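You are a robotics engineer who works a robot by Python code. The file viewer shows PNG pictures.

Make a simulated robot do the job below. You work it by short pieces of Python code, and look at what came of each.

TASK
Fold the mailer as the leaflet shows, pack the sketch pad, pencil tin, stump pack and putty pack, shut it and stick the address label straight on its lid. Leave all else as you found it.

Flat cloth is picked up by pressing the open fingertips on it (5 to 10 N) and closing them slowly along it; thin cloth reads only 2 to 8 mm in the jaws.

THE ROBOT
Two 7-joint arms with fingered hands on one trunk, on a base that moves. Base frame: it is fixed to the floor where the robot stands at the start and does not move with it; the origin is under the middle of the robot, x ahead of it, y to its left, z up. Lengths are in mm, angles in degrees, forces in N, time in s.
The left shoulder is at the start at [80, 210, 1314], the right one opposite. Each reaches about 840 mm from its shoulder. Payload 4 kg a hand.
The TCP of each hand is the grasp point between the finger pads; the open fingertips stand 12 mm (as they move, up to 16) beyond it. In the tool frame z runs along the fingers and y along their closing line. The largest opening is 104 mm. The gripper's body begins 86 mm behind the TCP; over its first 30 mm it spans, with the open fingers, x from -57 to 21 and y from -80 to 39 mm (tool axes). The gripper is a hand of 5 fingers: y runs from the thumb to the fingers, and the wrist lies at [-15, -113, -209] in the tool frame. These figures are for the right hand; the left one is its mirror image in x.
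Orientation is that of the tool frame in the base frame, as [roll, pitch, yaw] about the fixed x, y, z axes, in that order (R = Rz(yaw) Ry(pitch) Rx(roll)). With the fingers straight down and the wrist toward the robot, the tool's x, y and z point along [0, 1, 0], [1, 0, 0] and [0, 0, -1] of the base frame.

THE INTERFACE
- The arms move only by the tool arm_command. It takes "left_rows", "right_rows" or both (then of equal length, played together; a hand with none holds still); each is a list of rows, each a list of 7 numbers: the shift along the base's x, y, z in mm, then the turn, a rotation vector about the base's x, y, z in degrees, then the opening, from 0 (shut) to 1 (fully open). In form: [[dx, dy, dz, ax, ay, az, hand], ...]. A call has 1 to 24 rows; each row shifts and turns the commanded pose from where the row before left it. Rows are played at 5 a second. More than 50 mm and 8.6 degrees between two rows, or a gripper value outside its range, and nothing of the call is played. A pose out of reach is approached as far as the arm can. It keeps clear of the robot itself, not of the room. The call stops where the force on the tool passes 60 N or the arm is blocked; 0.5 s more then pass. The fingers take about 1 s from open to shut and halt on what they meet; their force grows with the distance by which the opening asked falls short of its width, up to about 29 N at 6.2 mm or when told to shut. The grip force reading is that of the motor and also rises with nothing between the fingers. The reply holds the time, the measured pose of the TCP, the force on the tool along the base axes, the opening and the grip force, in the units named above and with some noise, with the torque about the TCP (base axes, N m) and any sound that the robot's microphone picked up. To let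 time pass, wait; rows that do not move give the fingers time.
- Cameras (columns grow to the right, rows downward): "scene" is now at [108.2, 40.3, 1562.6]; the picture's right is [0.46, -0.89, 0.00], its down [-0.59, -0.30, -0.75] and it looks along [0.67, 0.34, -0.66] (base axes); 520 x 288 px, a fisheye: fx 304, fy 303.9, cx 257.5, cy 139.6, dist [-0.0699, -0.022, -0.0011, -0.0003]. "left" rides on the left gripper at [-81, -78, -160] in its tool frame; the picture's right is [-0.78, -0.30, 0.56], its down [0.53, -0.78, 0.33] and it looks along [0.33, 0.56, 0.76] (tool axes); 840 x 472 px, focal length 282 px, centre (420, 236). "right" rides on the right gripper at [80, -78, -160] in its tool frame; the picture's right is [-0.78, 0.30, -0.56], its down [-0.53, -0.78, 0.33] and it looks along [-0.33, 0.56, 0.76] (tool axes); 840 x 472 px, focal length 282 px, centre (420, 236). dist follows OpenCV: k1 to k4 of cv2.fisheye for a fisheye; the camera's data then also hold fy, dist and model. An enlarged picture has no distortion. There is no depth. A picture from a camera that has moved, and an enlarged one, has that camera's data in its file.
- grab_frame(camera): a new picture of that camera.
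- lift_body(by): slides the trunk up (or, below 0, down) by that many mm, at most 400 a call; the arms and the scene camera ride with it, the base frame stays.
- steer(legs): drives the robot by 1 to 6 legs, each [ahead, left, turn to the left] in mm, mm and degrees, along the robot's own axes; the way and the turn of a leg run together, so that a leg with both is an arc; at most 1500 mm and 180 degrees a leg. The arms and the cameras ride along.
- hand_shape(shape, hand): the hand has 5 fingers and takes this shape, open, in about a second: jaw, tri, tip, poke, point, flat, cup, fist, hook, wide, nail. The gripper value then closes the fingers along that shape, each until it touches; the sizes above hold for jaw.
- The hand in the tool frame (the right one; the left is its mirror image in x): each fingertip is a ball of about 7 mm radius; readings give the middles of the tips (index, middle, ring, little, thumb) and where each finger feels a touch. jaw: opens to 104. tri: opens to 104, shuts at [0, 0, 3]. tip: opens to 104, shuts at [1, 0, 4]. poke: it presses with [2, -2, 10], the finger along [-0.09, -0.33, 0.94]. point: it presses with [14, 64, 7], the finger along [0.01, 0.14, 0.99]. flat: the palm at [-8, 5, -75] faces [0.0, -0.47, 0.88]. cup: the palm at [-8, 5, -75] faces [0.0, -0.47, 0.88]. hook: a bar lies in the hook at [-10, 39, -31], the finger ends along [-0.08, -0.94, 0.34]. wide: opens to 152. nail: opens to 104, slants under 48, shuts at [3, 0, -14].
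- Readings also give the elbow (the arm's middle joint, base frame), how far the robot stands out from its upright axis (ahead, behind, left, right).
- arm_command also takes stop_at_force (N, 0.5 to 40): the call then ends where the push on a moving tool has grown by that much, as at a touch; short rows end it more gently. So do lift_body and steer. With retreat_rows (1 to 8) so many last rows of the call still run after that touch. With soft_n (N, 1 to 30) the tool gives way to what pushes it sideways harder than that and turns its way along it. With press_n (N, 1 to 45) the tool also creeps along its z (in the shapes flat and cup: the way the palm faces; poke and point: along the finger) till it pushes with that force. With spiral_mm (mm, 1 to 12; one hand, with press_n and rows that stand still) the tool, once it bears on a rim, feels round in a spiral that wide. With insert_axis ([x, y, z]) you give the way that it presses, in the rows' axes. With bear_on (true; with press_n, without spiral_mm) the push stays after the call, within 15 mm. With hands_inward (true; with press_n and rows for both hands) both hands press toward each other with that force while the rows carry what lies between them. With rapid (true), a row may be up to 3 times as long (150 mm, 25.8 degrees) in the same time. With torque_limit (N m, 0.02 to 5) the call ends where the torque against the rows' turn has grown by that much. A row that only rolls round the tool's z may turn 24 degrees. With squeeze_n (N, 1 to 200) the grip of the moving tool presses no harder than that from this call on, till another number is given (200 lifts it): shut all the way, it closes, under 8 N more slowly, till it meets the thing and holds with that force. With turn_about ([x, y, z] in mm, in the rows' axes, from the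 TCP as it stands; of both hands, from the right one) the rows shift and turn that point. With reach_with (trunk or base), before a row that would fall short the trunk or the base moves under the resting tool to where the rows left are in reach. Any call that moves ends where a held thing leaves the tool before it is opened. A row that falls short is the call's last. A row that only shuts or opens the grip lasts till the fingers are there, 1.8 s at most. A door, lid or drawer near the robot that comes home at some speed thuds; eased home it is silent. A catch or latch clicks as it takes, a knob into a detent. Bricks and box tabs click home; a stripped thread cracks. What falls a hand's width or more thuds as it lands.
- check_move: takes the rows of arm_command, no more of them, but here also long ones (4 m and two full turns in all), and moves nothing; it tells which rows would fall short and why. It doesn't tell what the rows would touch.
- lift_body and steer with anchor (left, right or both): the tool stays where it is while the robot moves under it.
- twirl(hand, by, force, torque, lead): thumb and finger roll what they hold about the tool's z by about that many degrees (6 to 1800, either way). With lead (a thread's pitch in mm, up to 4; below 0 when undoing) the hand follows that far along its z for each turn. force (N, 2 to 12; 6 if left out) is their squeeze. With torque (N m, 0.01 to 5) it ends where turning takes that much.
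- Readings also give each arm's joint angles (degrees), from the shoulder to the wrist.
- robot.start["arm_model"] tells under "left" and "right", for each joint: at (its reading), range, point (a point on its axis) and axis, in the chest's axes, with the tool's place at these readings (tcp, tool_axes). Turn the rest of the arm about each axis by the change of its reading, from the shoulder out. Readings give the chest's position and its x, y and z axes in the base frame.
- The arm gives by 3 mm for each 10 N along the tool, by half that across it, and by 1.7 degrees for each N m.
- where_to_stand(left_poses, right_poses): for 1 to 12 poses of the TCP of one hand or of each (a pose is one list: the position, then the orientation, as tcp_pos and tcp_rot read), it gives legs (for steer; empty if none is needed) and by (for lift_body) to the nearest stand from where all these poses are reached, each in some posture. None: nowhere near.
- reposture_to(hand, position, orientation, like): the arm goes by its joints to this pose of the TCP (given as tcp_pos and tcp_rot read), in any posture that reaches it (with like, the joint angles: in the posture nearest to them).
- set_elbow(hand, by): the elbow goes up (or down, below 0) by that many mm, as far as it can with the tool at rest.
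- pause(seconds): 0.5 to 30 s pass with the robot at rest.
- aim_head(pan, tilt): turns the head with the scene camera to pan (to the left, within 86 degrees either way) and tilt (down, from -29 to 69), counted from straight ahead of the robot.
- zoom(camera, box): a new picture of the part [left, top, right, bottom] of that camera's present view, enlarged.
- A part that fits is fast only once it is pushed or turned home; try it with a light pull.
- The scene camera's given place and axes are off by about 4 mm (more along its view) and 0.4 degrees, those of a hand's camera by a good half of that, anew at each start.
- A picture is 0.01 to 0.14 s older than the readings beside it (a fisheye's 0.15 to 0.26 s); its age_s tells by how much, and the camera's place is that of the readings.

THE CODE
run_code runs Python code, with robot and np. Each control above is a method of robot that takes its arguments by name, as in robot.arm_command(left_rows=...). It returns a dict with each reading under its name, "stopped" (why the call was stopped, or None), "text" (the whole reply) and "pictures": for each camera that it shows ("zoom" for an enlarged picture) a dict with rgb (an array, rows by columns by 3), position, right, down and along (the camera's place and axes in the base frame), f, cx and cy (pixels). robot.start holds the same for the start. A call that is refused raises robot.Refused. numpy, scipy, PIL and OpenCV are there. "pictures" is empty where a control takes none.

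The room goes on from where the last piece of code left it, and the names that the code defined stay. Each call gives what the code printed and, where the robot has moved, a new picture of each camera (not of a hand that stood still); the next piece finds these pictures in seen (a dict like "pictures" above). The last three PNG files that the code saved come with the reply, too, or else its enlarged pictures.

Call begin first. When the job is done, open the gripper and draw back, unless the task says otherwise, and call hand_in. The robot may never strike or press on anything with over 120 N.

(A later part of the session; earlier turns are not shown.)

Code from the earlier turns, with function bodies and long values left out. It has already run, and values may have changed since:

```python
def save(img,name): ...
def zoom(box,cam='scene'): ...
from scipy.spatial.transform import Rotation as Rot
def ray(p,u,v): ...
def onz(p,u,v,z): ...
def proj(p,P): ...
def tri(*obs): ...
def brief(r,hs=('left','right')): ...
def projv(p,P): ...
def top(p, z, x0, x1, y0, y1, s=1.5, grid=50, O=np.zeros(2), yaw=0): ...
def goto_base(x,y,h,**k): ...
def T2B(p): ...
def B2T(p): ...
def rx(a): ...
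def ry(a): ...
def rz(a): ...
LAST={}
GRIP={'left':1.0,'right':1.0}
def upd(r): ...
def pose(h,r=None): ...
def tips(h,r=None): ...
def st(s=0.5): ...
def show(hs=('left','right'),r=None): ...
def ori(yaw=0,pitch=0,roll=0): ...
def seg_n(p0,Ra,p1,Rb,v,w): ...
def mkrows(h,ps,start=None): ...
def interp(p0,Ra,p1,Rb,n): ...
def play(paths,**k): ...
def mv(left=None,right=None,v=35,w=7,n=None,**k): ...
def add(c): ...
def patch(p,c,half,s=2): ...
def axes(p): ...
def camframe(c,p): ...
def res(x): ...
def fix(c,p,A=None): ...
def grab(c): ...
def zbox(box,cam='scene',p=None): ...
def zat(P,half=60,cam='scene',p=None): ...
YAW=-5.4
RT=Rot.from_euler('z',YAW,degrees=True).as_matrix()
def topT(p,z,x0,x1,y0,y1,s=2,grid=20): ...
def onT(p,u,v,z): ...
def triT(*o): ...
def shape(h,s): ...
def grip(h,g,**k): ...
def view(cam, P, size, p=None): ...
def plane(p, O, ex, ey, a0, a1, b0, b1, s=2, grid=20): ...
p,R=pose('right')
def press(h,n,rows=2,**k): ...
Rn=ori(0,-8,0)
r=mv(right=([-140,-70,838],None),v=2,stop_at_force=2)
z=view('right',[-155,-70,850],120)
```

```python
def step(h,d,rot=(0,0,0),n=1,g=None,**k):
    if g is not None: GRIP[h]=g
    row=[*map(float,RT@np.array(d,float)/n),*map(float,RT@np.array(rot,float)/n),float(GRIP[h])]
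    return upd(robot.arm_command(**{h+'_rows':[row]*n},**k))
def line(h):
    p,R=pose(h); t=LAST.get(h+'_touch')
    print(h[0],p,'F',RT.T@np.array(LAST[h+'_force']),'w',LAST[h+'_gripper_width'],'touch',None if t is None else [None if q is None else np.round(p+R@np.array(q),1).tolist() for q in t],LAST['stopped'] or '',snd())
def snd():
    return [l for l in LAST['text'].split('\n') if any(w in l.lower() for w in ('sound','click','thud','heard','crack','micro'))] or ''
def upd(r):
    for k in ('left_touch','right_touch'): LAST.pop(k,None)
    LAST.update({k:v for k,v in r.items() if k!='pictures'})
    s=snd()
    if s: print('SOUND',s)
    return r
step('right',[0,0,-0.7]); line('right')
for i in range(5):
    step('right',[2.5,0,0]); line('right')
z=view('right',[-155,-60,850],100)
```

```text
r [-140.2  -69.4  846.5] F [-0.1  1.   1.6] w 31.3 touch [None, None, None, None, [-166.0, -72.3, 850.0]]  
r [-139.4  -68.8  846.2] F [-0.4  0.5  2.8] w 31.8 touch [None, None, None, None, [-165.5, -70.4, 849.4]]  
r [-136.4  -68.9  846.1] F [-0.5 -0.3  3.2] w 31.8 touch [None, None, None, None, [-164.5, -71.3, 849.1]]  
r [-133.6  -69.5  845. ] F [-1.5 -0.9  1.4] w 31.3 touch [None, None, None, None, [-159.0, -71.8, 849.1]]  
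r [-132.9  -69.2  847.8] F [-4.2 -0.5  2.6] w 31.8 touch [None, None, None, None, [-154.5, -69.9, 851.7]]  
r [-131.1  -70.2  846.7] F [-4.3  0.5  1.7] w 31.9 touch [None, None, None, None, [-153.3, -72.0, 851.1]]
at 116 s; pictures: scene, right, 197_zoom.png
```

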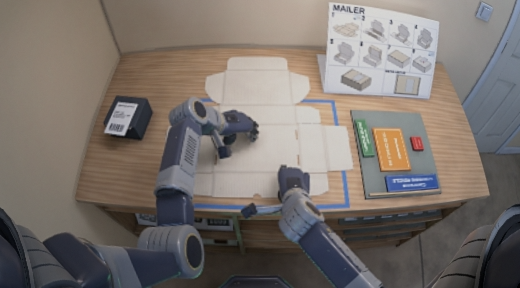

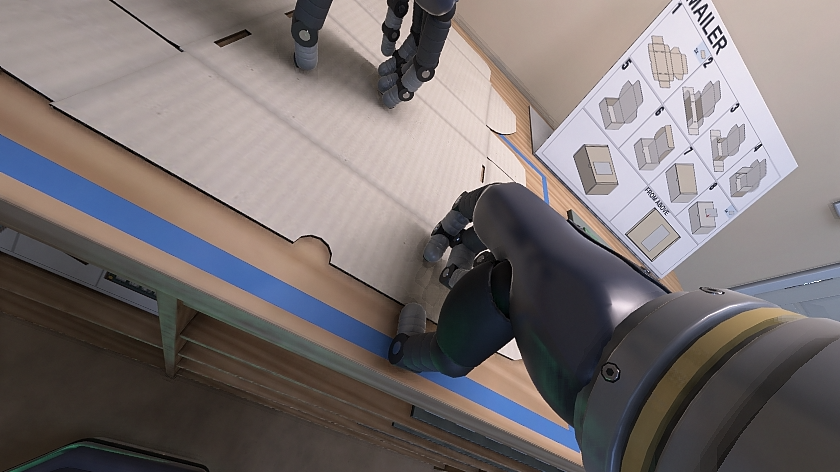

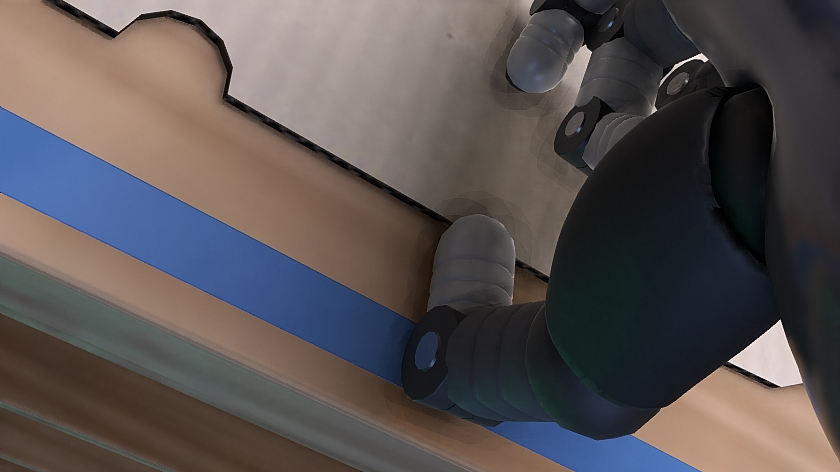

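```python
step('right',[1,0,0]); line('right')
for i in range(4):
    step('right',[0.3+0.25*i,0,4]); line('right')
z=view('right',[-155,-60,860],120)
z=view('left',[-155,-60,860],120)
```

```text
r [-129.7  -69.5  845.7] F [-6.2 -1.2  3.5] w 32.1 touch [None, None, None, None, [-152.4, -71.3, 849.2]]  
r [-128.   -70.6  847.3] F [-4.4 -0.4 -0.1] w 31.4 touch [None, None, None, None, [-147.1, -72.4, 851.6]]  
r [-128.2  -70.   850.4] F [-4.3 -0.1 -2.1] w 30.9 touch [None, None, None, None, [-146.2, -71.3, 854.8]]  
r [-124.4  -69.3  856.8] F [ 0.1 -0.7 -1. ] w 31.0 touch None  
r [-123.   -69.4  859.3] F [0.4 0.2 0. ] w 31.0 touch None
at 120 s; pictures: scene, right, 205_zoom.png, 207_zoom.png
```

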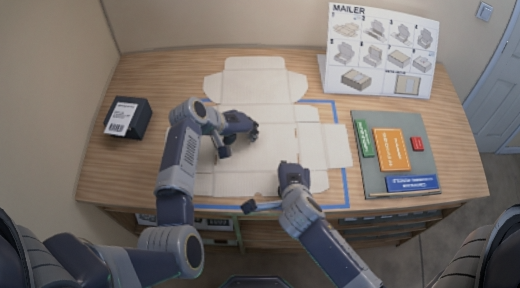

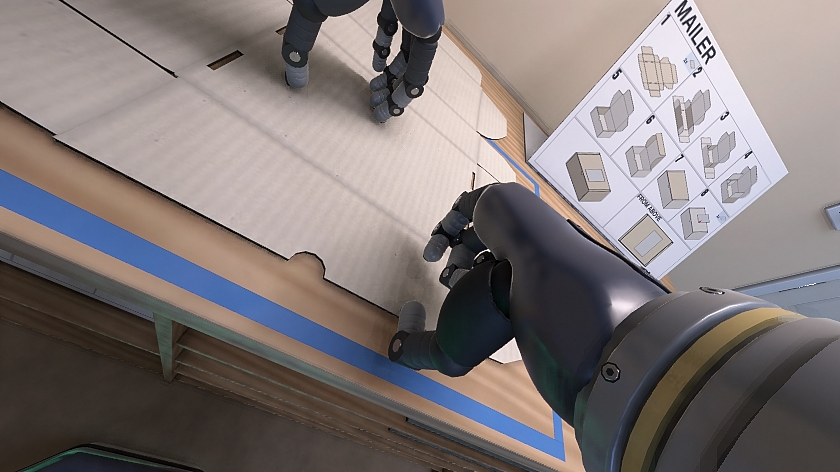

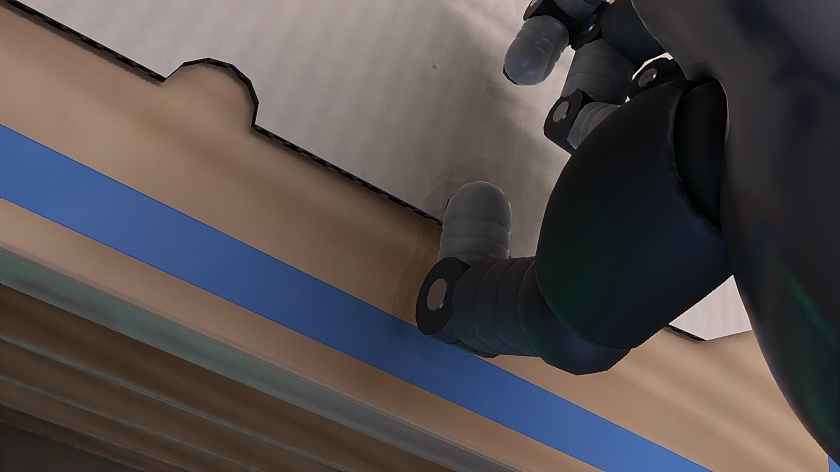

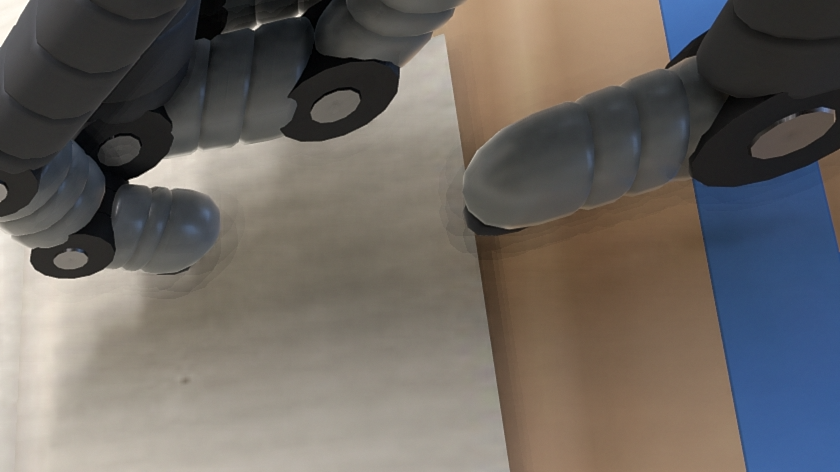

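```python
mv(right=([-130,-70,920],None)); mv(right=([-170,-250,1000],ori(0,0,0)))
st(); show()
z=view('scene',[30,0,850],560); save(topT(z,852,-220,380,-300,300,s=1.6,grid=20),'t.png')
```

```text
t=123.2 stop=None {'left_touch': [[-9.6, 40.8, 12.0], [6.4, 36.4, 11.9], None, None, [-2.8, -39.8, 11.2]]}
  left p [  3.4  47.9 863.9] ypr [-54.9  -0.3   0.3] F [ 2.5  0.6 13. ] w 58.5 gf 0.1 el [-351.7  140.8 1106. ]
  right p [-168.6 -246.4 1001. ] ypr [-0.1  0.  -0.1] F [ 0.2  0.3 -0.8] w 31.0 gf 0.1 el [-560.9 -248.6 1094.3]
at 123 s; pictures: scene, right, t.png
```

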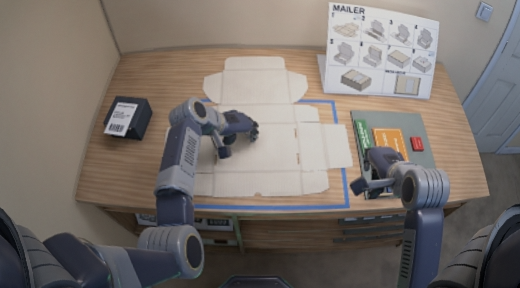

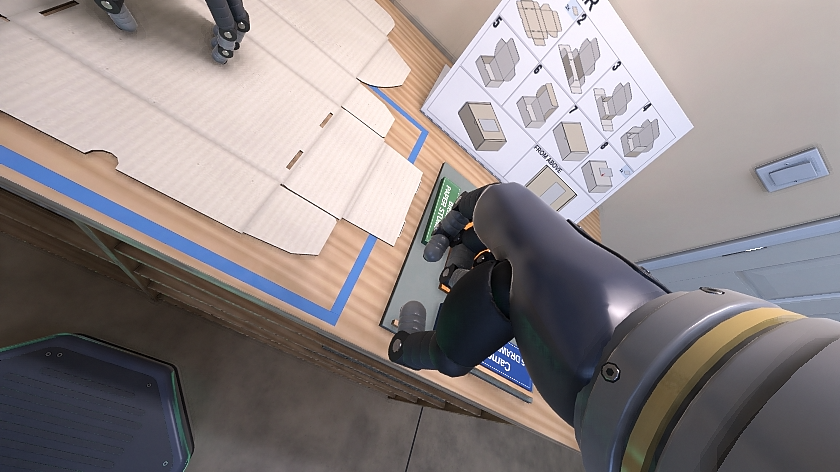

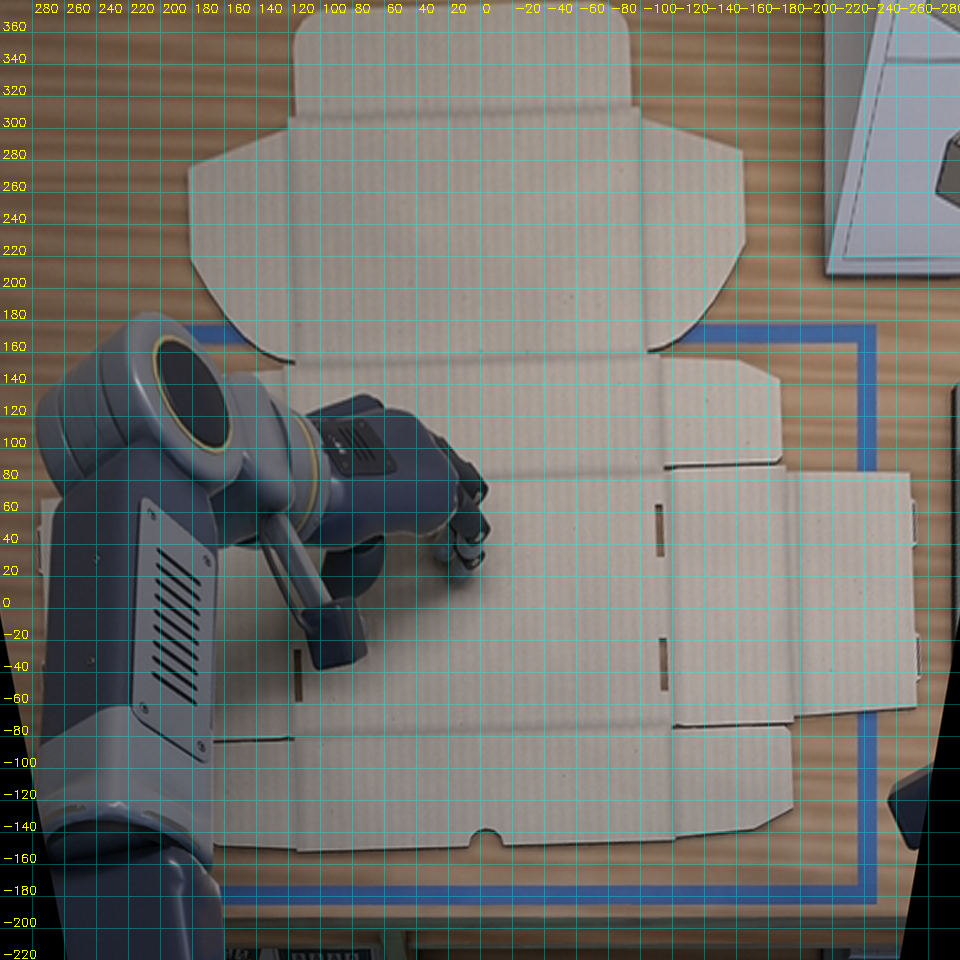

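```python
def rigid(h,c,d,ang,n,**k):
    # move the hand as if fixed to a flat thing with centre c: shift d, turn ang about z
    p,R=pose(h); c=np.array([c[0],c[1],p[2]]); ps=[]
    for i in range(1,n+1):
        Q=rz(ang*i/n); ps.append((c+Q@(p-c)+np.array([d[0],d[1],0])*i/n,Q@R))
    return play({h:ps},**k)
r=rigid('left',[4.5,1],[-154.5,-1],-1.9,14,press_n=8); show(['left'])
step('left',[0,0,40],n=2)
mv(left=([-130,200,980],ori(-55,0,0)))
upd(goto_base(*T2B([-640,0,0])[:2],YAW)); show()
upd(robot.aim_head(pan=0,tilt=60)); st()
z=view('scene',[-100,0,850],600); save(topT(z,852,-340,240,-300,300,s=1.6,grid=20),'t.png')
```

```text
t=126.5 stop=None {'left_touch': [[-8.9, 42.6, 11.4], [6.9, 38.3, 11.3], None, None, None]}
  left p [-152.8   46.8  864.7] ypr [-56.5  -1.    0.2] F [3.2 1.4 7.1] w 61.6 gf 0.1 el [-496.5  225.7 1077.1]
t=131.6 stop=None {}
  left p [-230.1  193.   979.9] ypr [-56.2   0.   -0.1] F [-0.2 -0.6 -0.6] w 60.8 gf 0.1 el [-537.5  183.5 1075.4]
  right p [-278.8 -252.9 1000.8] ypr [-1.3  0.1 -0.1] F [-0.6 -0.6 -1.3] w 31.0 gf 0.0 el [-668.8 -248.9 1094.5]
at 133 s; pictures: scene, right, left, t.png
```

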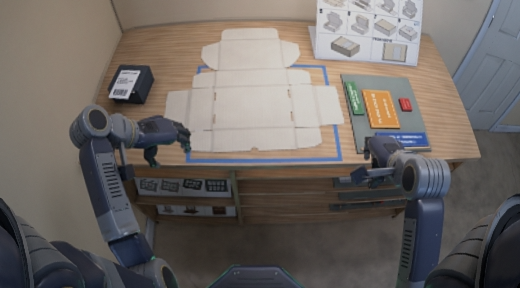

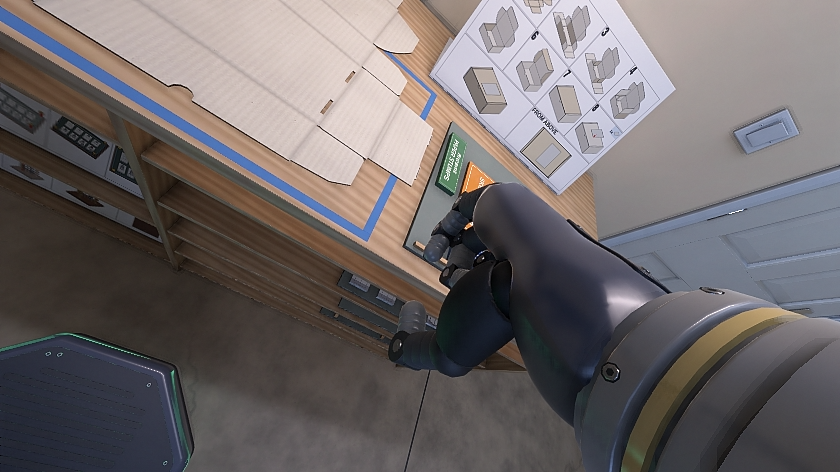

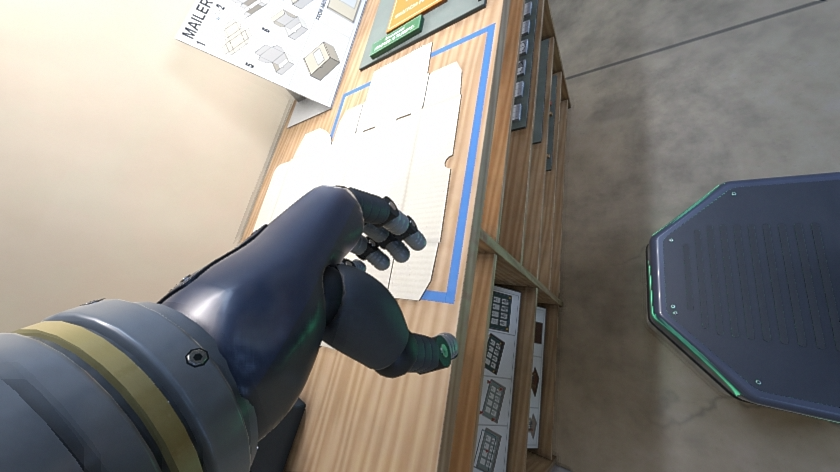

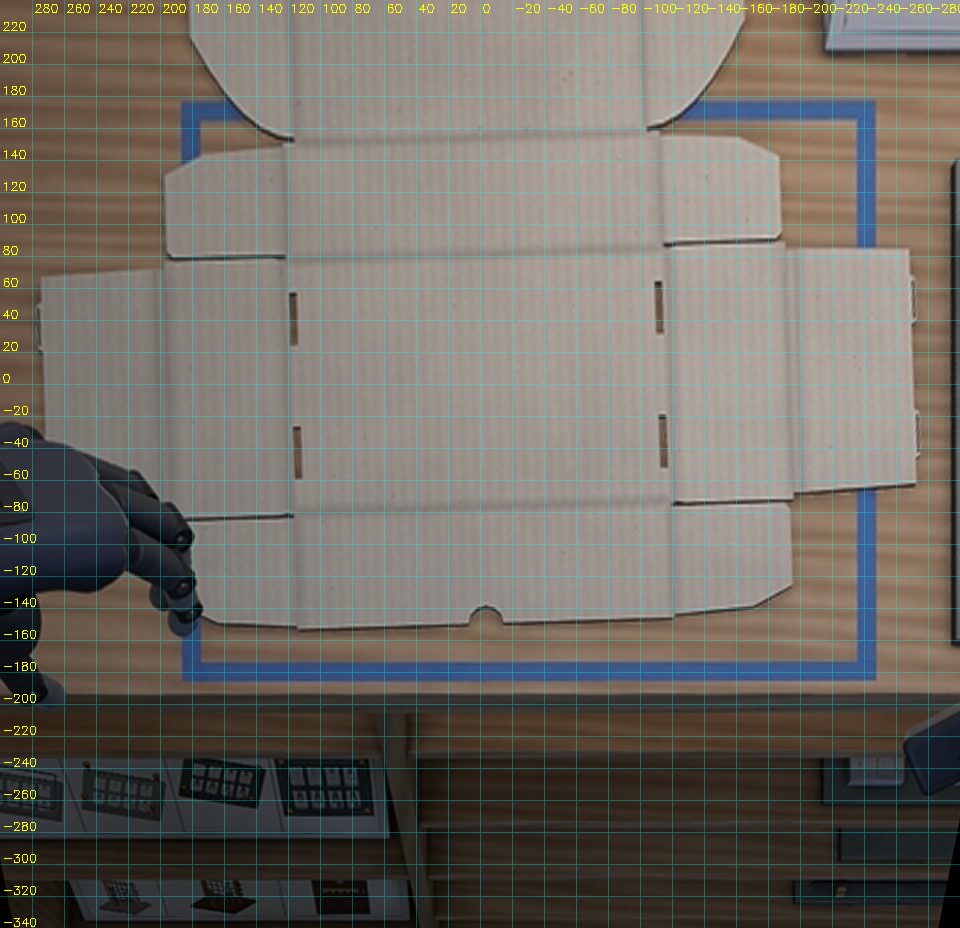

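```python
mv(left=([15,30,900],ori(-70,0,0),1.0))
mv(left=([15,30,868],None))
r=mv(left=([15,30,856],None),v=3,stop_at_force=3)
press('left',8); line('left')
r=rigid('left',[4.5,1],[-50,-1],-1.9,6,press_n=8); line('left')
z=view('scene',[-30,-150,850],400); save(topT(z,852,-240,140,-300,0,s=1.6,grid=20),'t.png')
```

```text
l [ -1.5  37.  896. ] F [-1.2  0.1  0.2] w 97.0 touch None  
l [-49.9  36.3 876.5] F [ 0.6 -0.1  1.1] w 97.0 touch None
at 142 s; pictures: scene, left, t.png
```

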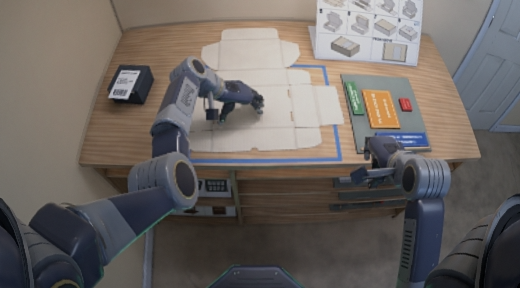

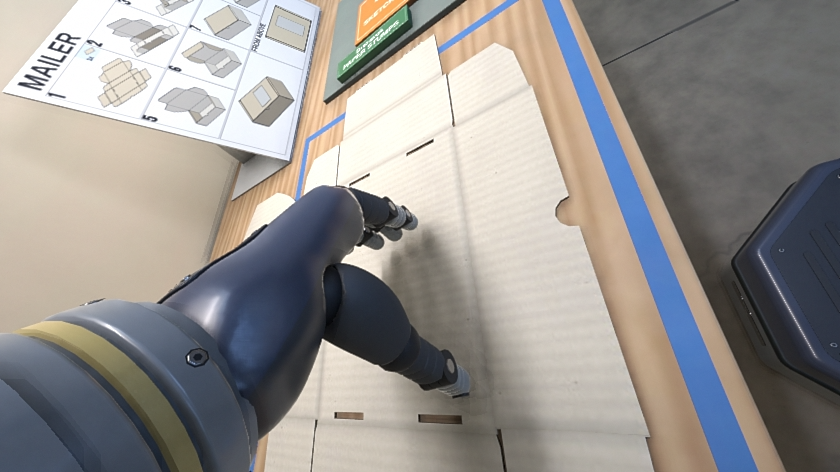

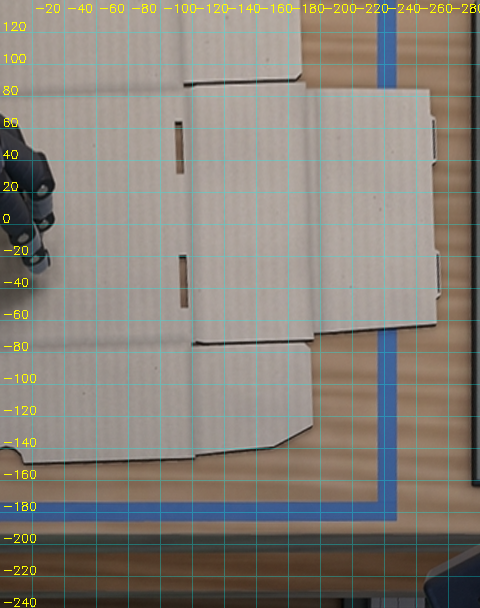

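```python
print(r['text'][-700:])
def play(paths,**k):
    n=max(len(v) for v in paths.values())
    rows={h:mkrows(h,list(v)+[v[-1]]*(n-len(v))) for h,v in paths.items()}
    for i in range(0,n,24):
        r=upd(robot.arm_command(**{h+'_rows':v[i:i+24] for h,v in rows.items()},**k))
        for h,v in rows.items(): GRIP[h]=v[i:i+24][-1][6]
        if r['stopped']:
            print('STOP:',r['stopped'][:90]); break
    else:
        for h,v in paths.items():
            p,R=pose(h); e=p-v[-1][0]; a=np.degrees(Rot.from_matrix(R@v[-1][1].T).magnitude())
            if np.linalg.norm(e)>6 or a>3:
                print('OFF',h,e,round(a,1),[l for l in r['text'].split('\n') if ':' not in l[:32] or 'short' in l or 'reach' in l])
                if not k.get('press_n') and np.linalg.norm(e)>15: raise RuntimeError('fell short')
    return r
step('left',[0,0,100],n=3); step('right',[0,0,60],n=2)
upd(robot.lift_body(by=-90)); show()
mv(left=([5,30,890],ori(-70,0,0),1.0))
mv(left=([5,30,868],None))
r=mv(left=([5,30,856],None),v=3,stop_at_force=3)
press('left',8); line('left')
r=rigid('left',[4.5,1],[-50,-1],-1.9,6,press_n=8); line('left')
z=view('scene',[-30,-150,850],400); save(topT(z,852,-240,140,-300,0,s=1.6,grid=20),'t.png')
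```

```text
force: [0.2, 0.0, -0.1]
right_torque: [0.0, -0.02, 0.0]
right_gripper_width: 31.0
right_gripper_force: 0.1
right_shape: nail
right_fingertips: [[2.3, 21.9, -14.2], [-9.3, -4.2, -47.1], [-23.9, -7.4, -56.6], [-37.3, -9.4, -61.7], [1.7, -23.3, -14.8]]
right_joint angles: [-27.3, -18.5, 36.4, 124.4, 13.2, -72.0, -2.9]
right_elbow: [180.4, 697.0, 1095.1]
left joints allow a turn about the tool's z of: [10.0, -130.0]
trunk travel left (down, up): [-749.0, 91.0]
robot x, y, heading: [230.0, 945.4, -5.6]
stands out: [663.0, 270.0, 289.0, 316.0]
chest position: [230.8, 945.2, 1374.0]
chest axes: [[0.9951, -0.0993, -0.002], [0.0993, 0.9951, 0.0005], [0.0019, -0.0007, 1.0]]
head pan, tilt: [0.0, 60.0]
t=148.4 stop=None {}
  left p [-52.5  36.5 888.4] ypr [-70.9  -0.1   0.7] F [ 0.1 -0.5 -0.3] w 97.0 gf 0.0 el [-376.   130.2 1064.3]
  right p [-277.5 -252.9  970.4] ypr [-1.3  0.1 -0.1] F [-0.1  0.7 -0.7] w 31.0 gf 0.1 el [-622.9 -224.3  990.4]
STOP: stopped in row 4 (left hand): the force on the tool changed by as much as was asked; the c
l [  5.5  28.9 863.6] F [-2.6  0.7  6.4] w 101.0 touch [None, [36.5, -25.4, 853.3], None, None, None]  
l [-42.2  27.8 863.1] F [2.8 0.3 9.6] w 101.4 touch [None, [-14.0, -28.5, 853.1], None, None, [-61.2, 84.5, 852.9]]
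at 155 s; pictures: scene, right, left, t.png
```

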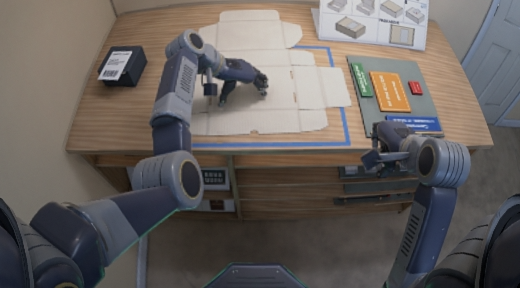

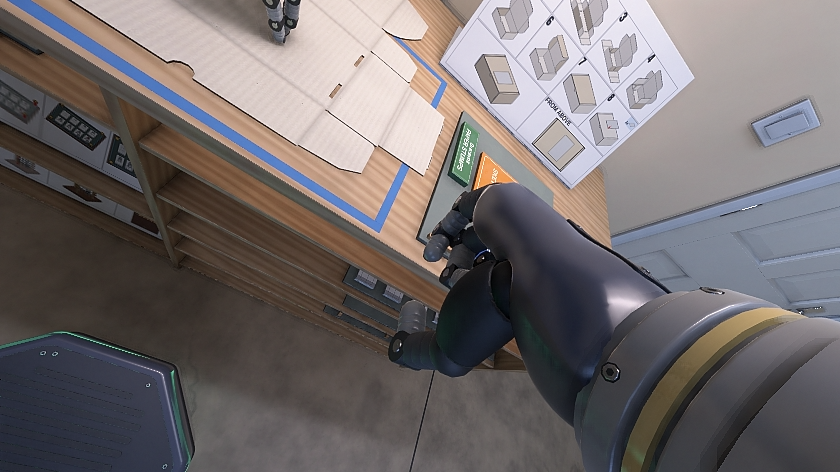

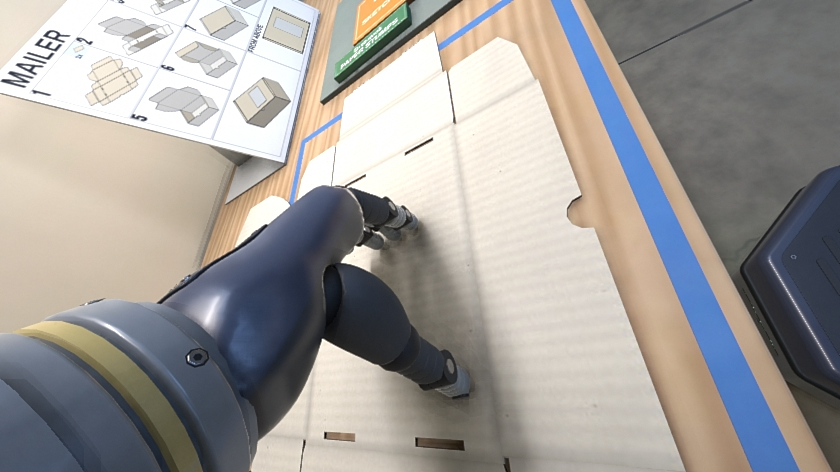

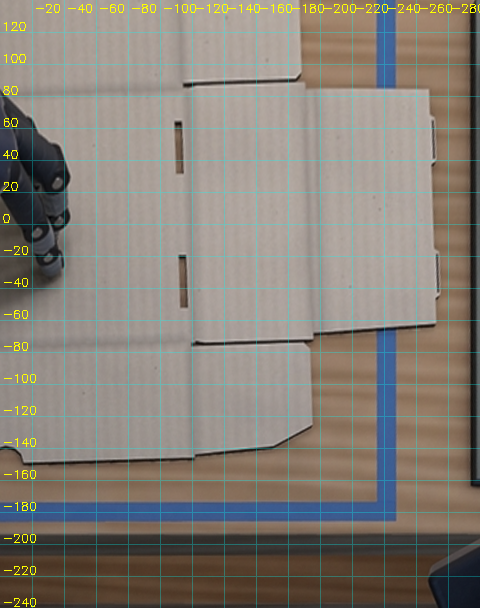

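```python
step('left',[0,0,60],n=2)
mv(left=([-40,200,940],ori(-10,0,0)),right=([-60,-200,960],ori(10,0,0)))
shape('left','point'); shape('right','point'); st()
print(LAST['left_fingertips'],LAST['right_fingertips'])
def TIP(h,i=0): return np.array(LAST[h+'_fingertips'][i],float)
def at(h,P,R,off=None,i=0):
    off=TIP(h,i) if off is None else np.array(off,float)
    return (np.array(P,float)-R@off,R)
PT={'left':TIP('left'),'right':TIP('right')}
Rp=ori(0,-5,0)
mv(left=at('left',[95,235,900],Rp),right=at('right',[105,-228,900],Rp))
mv(left=at('left',[95,235,862],Rp),right=at('right',[105,-228,862],Rp))
for h in ('left','right'):
    step(h,[0,0,-12],n=6,stop_at_force=1.5); line(h); print(tips(h)[0])
```

```text
[[-13.2, 62.8, -0.1], [9.9, -7.1, -57.3], [25.4, -10.1, -62.2], [37.1, -9.5, -67.6], [-17.0, 31.5, -26.9]] [[13.6, 61.5, -0.3], [-9.4, -7.1, -57.6], [-24.9, -9.9, -62.6], [-36.5, -9.9, -66.4], [17.6, 30.7, -26.3]]
l [ 31.9 249.  849.5] F [ 0.3 -0.6  0.6] w 0.0 touch [[94.1, 234.6, 848.9], None, None, None, None] stopped in row 6 (left hand): the force on the tool changed by as much as was asked; the commanded pose now lies on the row's line, as far along as the tool got 
[ 94.4 235.5 855.4]
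r [  46.6 -240.7  850.5] F [-0.5  0.1  1. ] w 95.9 touch [[110.6, -228.3, 849.8], None, None, None, None] stopped in row 6 (right hand): the force on the tool changed by as much as was asked; the commanded pose now lies on the row's line, as far along as the tool got 
[ 109.3 -228.5  856.7]
at 169 s; pictures: scene, right, left
```

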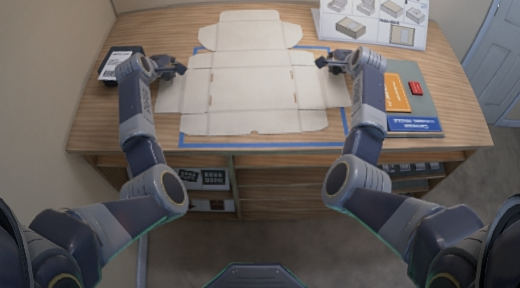

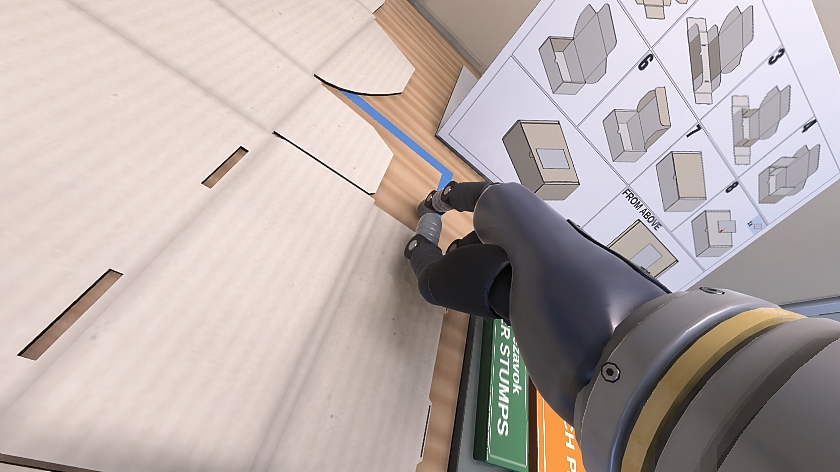

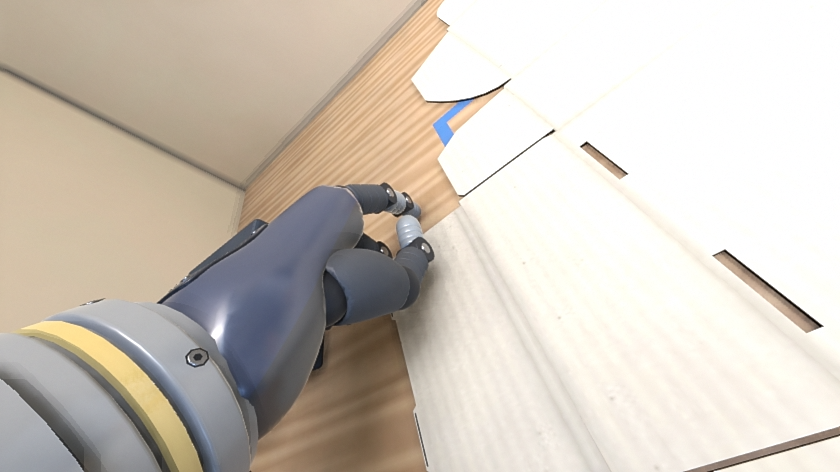

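```python
def step2(dl,dr,n=1,**k):
    rows={h+'_rows':[[*map(float,RT@np.array(d,float)/n),0,0,0,float(GRIP[h])]]*n for h,d in (('left',dl),('right',dr))}
    return upd(robot.arm_command(**rows,**k))
step2([-74,0,0],[-88,0,0],n=10); line('left'); line('right'); print(tips('left')[0],tips('right')[0])
z=view('scene',[-50,0,850],600); save(topT(z,852,-300,140,-300,300,s=1.6,grid=20),'t.png')
```

```text
l [-42.3 250.1 850.4] F [ 0.7 -0.5  1. ] w 0.1 touch [[19.5, 236.0, 850.9], None, None, None, None]  
r [ -42.7 -241.2  850.8] F [-0.5  0.2  0.3] w 95.9 touch [[15.7, -227.3, 852.6], None, None, None, None]  
[ 20.1 236.6 856.4] [  20.6 -227.2  856.9]
at 172 s; pictures: scene, right, left, t.png
```

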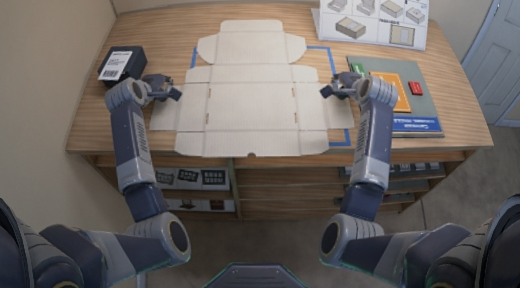

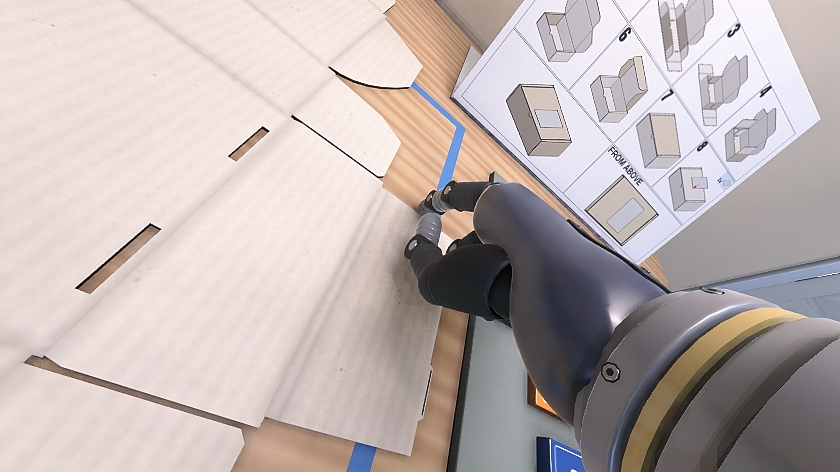

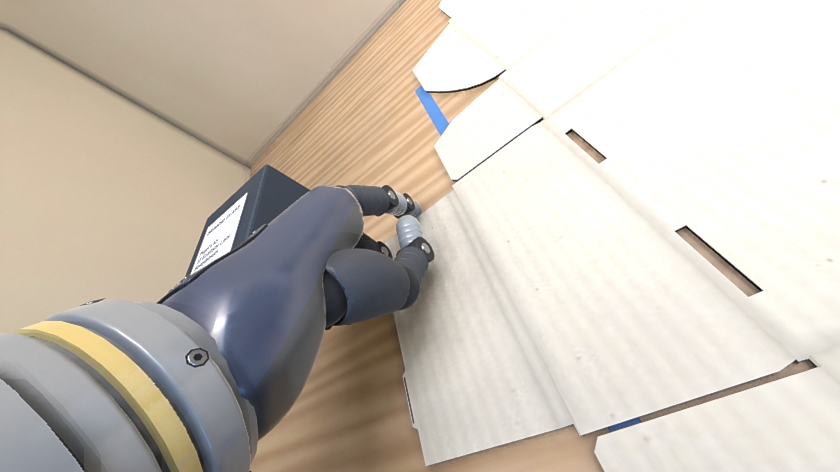

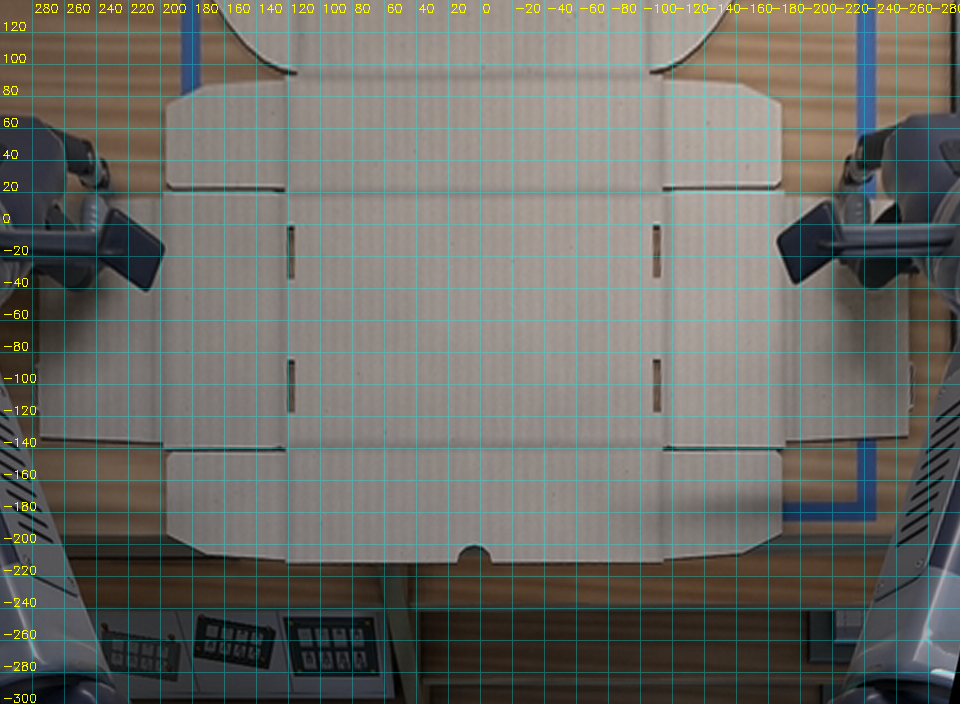

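```python
step2([-91,0,0],[-91,0,0],n=10); line('left'); line('right'); print(tips('left')[0],tips('right')[0])
step2([6,0,4],[6,0,4]); step2([0,0,70],[0,0,70],n=2); step2([0,50,30],[0,-50,30],n=2)
st(); z=view('scene',[-150,0,850],600); save(topT(z,852,-340,140,-300,300,s=1.6,grid=20),'t.png')
```

```text
l [-132.7  251.4  850. ] F [0.1 0.3 1.4] w 96.1 touch [[-70.8, 237.1, 851.0], None, None, None, None]  
r [-133.3 -241.   849.9] F [-0.4  0.5  1.1] w 95.9 touch [[-72.2, -228.8, 850.3], None, None, None, None]  
[-70.3 237.9 856. ] [ -71.  -228.4  856.2]
at 178 s; pictures: scene, right, left, t.png
```

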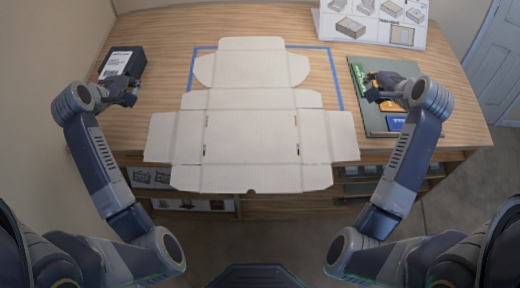

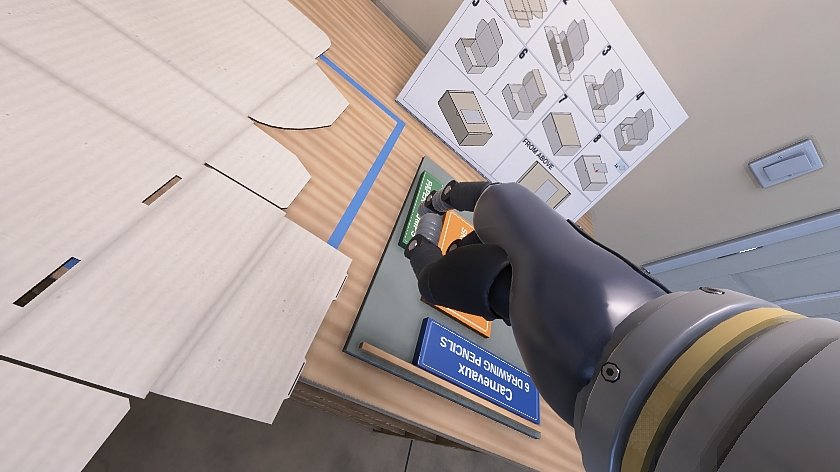

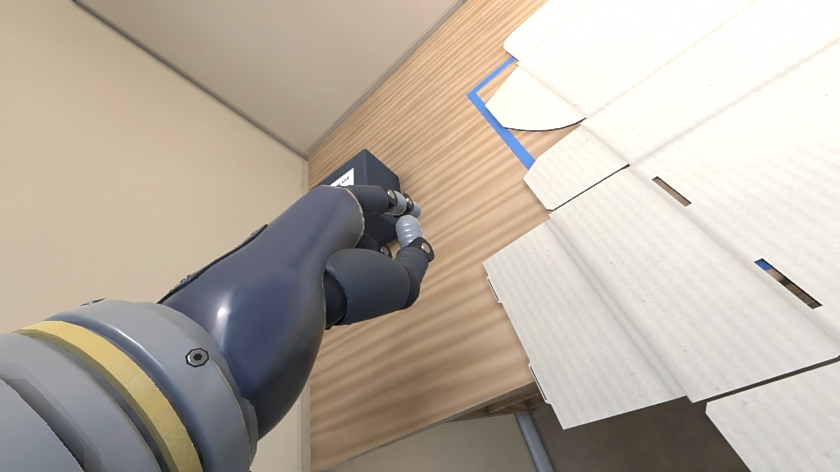

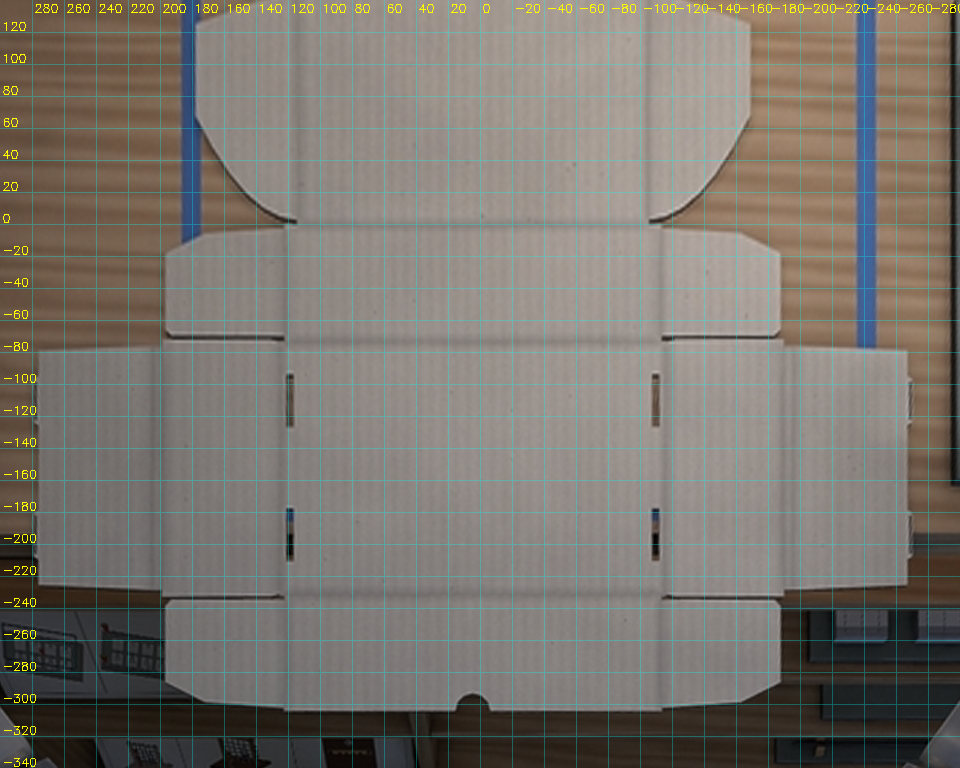

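```python
C=np.array([-152,4.5,851.])
def hold(h,P,R,n=15,zc=863):
    mv(**{h:([P[0],P[1],zc+6],R)})
    step(h,[0,0,-14],n=5,stop_at_force=3)
    press(h,n,bear_on=True); line(h)
shape('left','jaw'); shape('right','nail'); grip('right',0.45)
mv(left=([-160,55,930],ori(-80,0,0)))
hold('left',[-160,55],ori(-80,0,0))
TH=TIP('right',4); print(TH)
def fw(phi,r=62,off=9,y=-80):
    a=np.radians(phi); return np.array([C[0]-80-r*np.cos(a)-off*np.sin(a),y,C[2]+r*np.sin(a)-off*np.cos(a)])
Rf=ori(0,-30,0)
mv(right=at('right',[-330,-150,930],Rf,TH))
mv(right=at('right',[-330,-80,850],Rf,TH))
mv(right=at('right',[-325,-80,836],Rf,TH),v=10)
mv(right=at('right',fw(-4),Rf,TH),v=10); show(); print(tips('right'))
```

```text
l [-157.7   56.6  862.4] F [-0.8  1.1 10.4] w 96.0 touch [None, [-137.7, -3.3, 852.8], None, None, [-168.4, 114.5, 852.8]]  
[  0.6 -30.9 -13.8]
t=197.9 stop=None {'left_touch': [None, [9.0, 62.2, 10.7], None, None, [-3.8, -62.0, 8.2]]}
  left p [-158.9   55.7  862.2] ypr [-80.   -1.3   0.3] F [-2.   1.5 15. ] w 91.8 gf 0.0 el [-460.2  162.8 1007.3]
  right p [-257.2  -80.   844.7] ypr [  0.3 -29.9   0.2] F [ 0.1  0.4 -0.1] w 46.8 gf 0.0 el [-740.7 -178.  1040.1]
[[-236.7  -79.1  872.1]
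 [-283.8  -89.1  883.2]
 [-290.6 -105.1  888.8]
 [-295.3 -116.7  894.2]
 [-292.3  -79.1  842.7]]
at 198 s; pictures: scene, right, left
```

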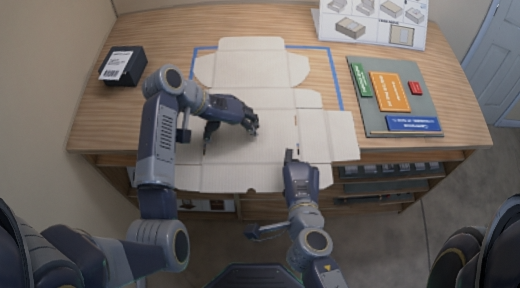

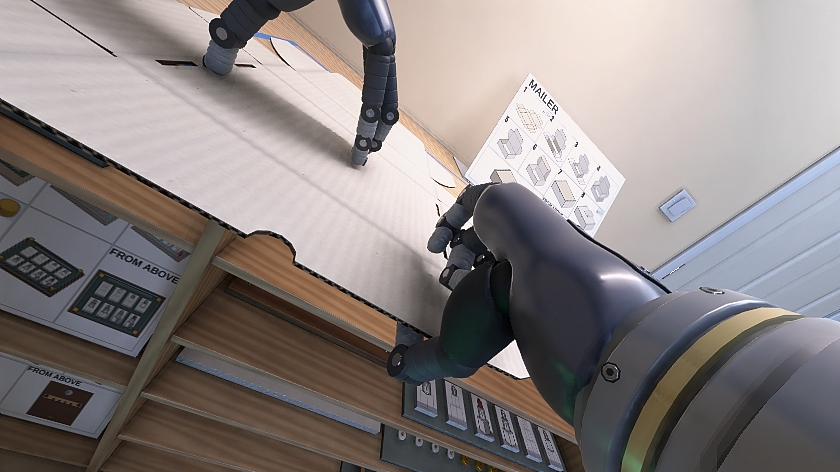

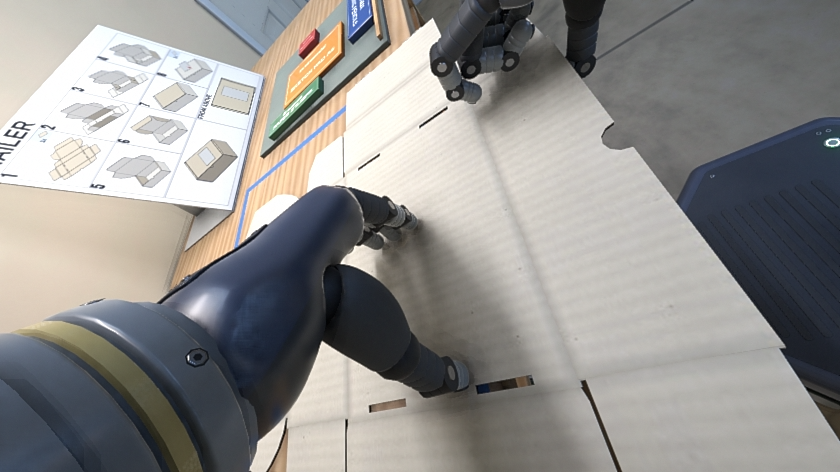

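```python
def fwpose(phi,**k): return at('right',fw(phi,**k),ori(0,-30+np.clip((phi-40)/4,0,20),0),TH)
def F(h): return RT.T@np.array(LAST[h+'_force'])
prev=-4
for phi in (10,25,45,65,90):
    play({'right':[fwpose(a) for a in np.linspace(prev,phi,5)[1:]]+[fwpose(phi)]*3}); prev=phi
    print(phi,end=' '); line('right')
z1=view('left',[-240,-20,890],260)
play({'right':[fwpose(a) for a in np.linspace(90,40,7)[1:]]+[fwpose(40)]*3}); line('right')
z2=view('scene',[-240,0,880],450)
```

```text
10 r [-261.3  -80.6  854.1] F [ 0.3 -1.1 -2.7] w 46.7 touch [None, None, None, None, [-293.6, -79.6, 856.3]]  
25 r [-256.9  -82.2  871.7] F [-0.7 -1.2 -4.5] w 46.3 touch [None, None, None, None, [-288.7, -82.1, 873.7]]  
45 r [-249.8  -80.4  891.9] F [-0.8 -0.9 -4.8] w 47.0 touch [None, None, None, None, [-281.1, -79.7, 894.1]]  
65 r [-231.5  -81.2  904.5] F [-2.  -0.5 -3. ] w 47.2 touch [None, None, None, None, [-261.1, -80.2, 907.9]]  
90 r [-209.1  -80.5  909.4] F [-3.6 -2.6 -2. ] w 47.0 touch [None, None, None, None, [-237.4, -80.8, 912.8]]  
r [-250.5  -82.7  886.9] F [0.1 0.  0.5] w 46.9 touch None
at 214 s; pictures: scene, right, 284_zoom.png, 287_zoom.png
```

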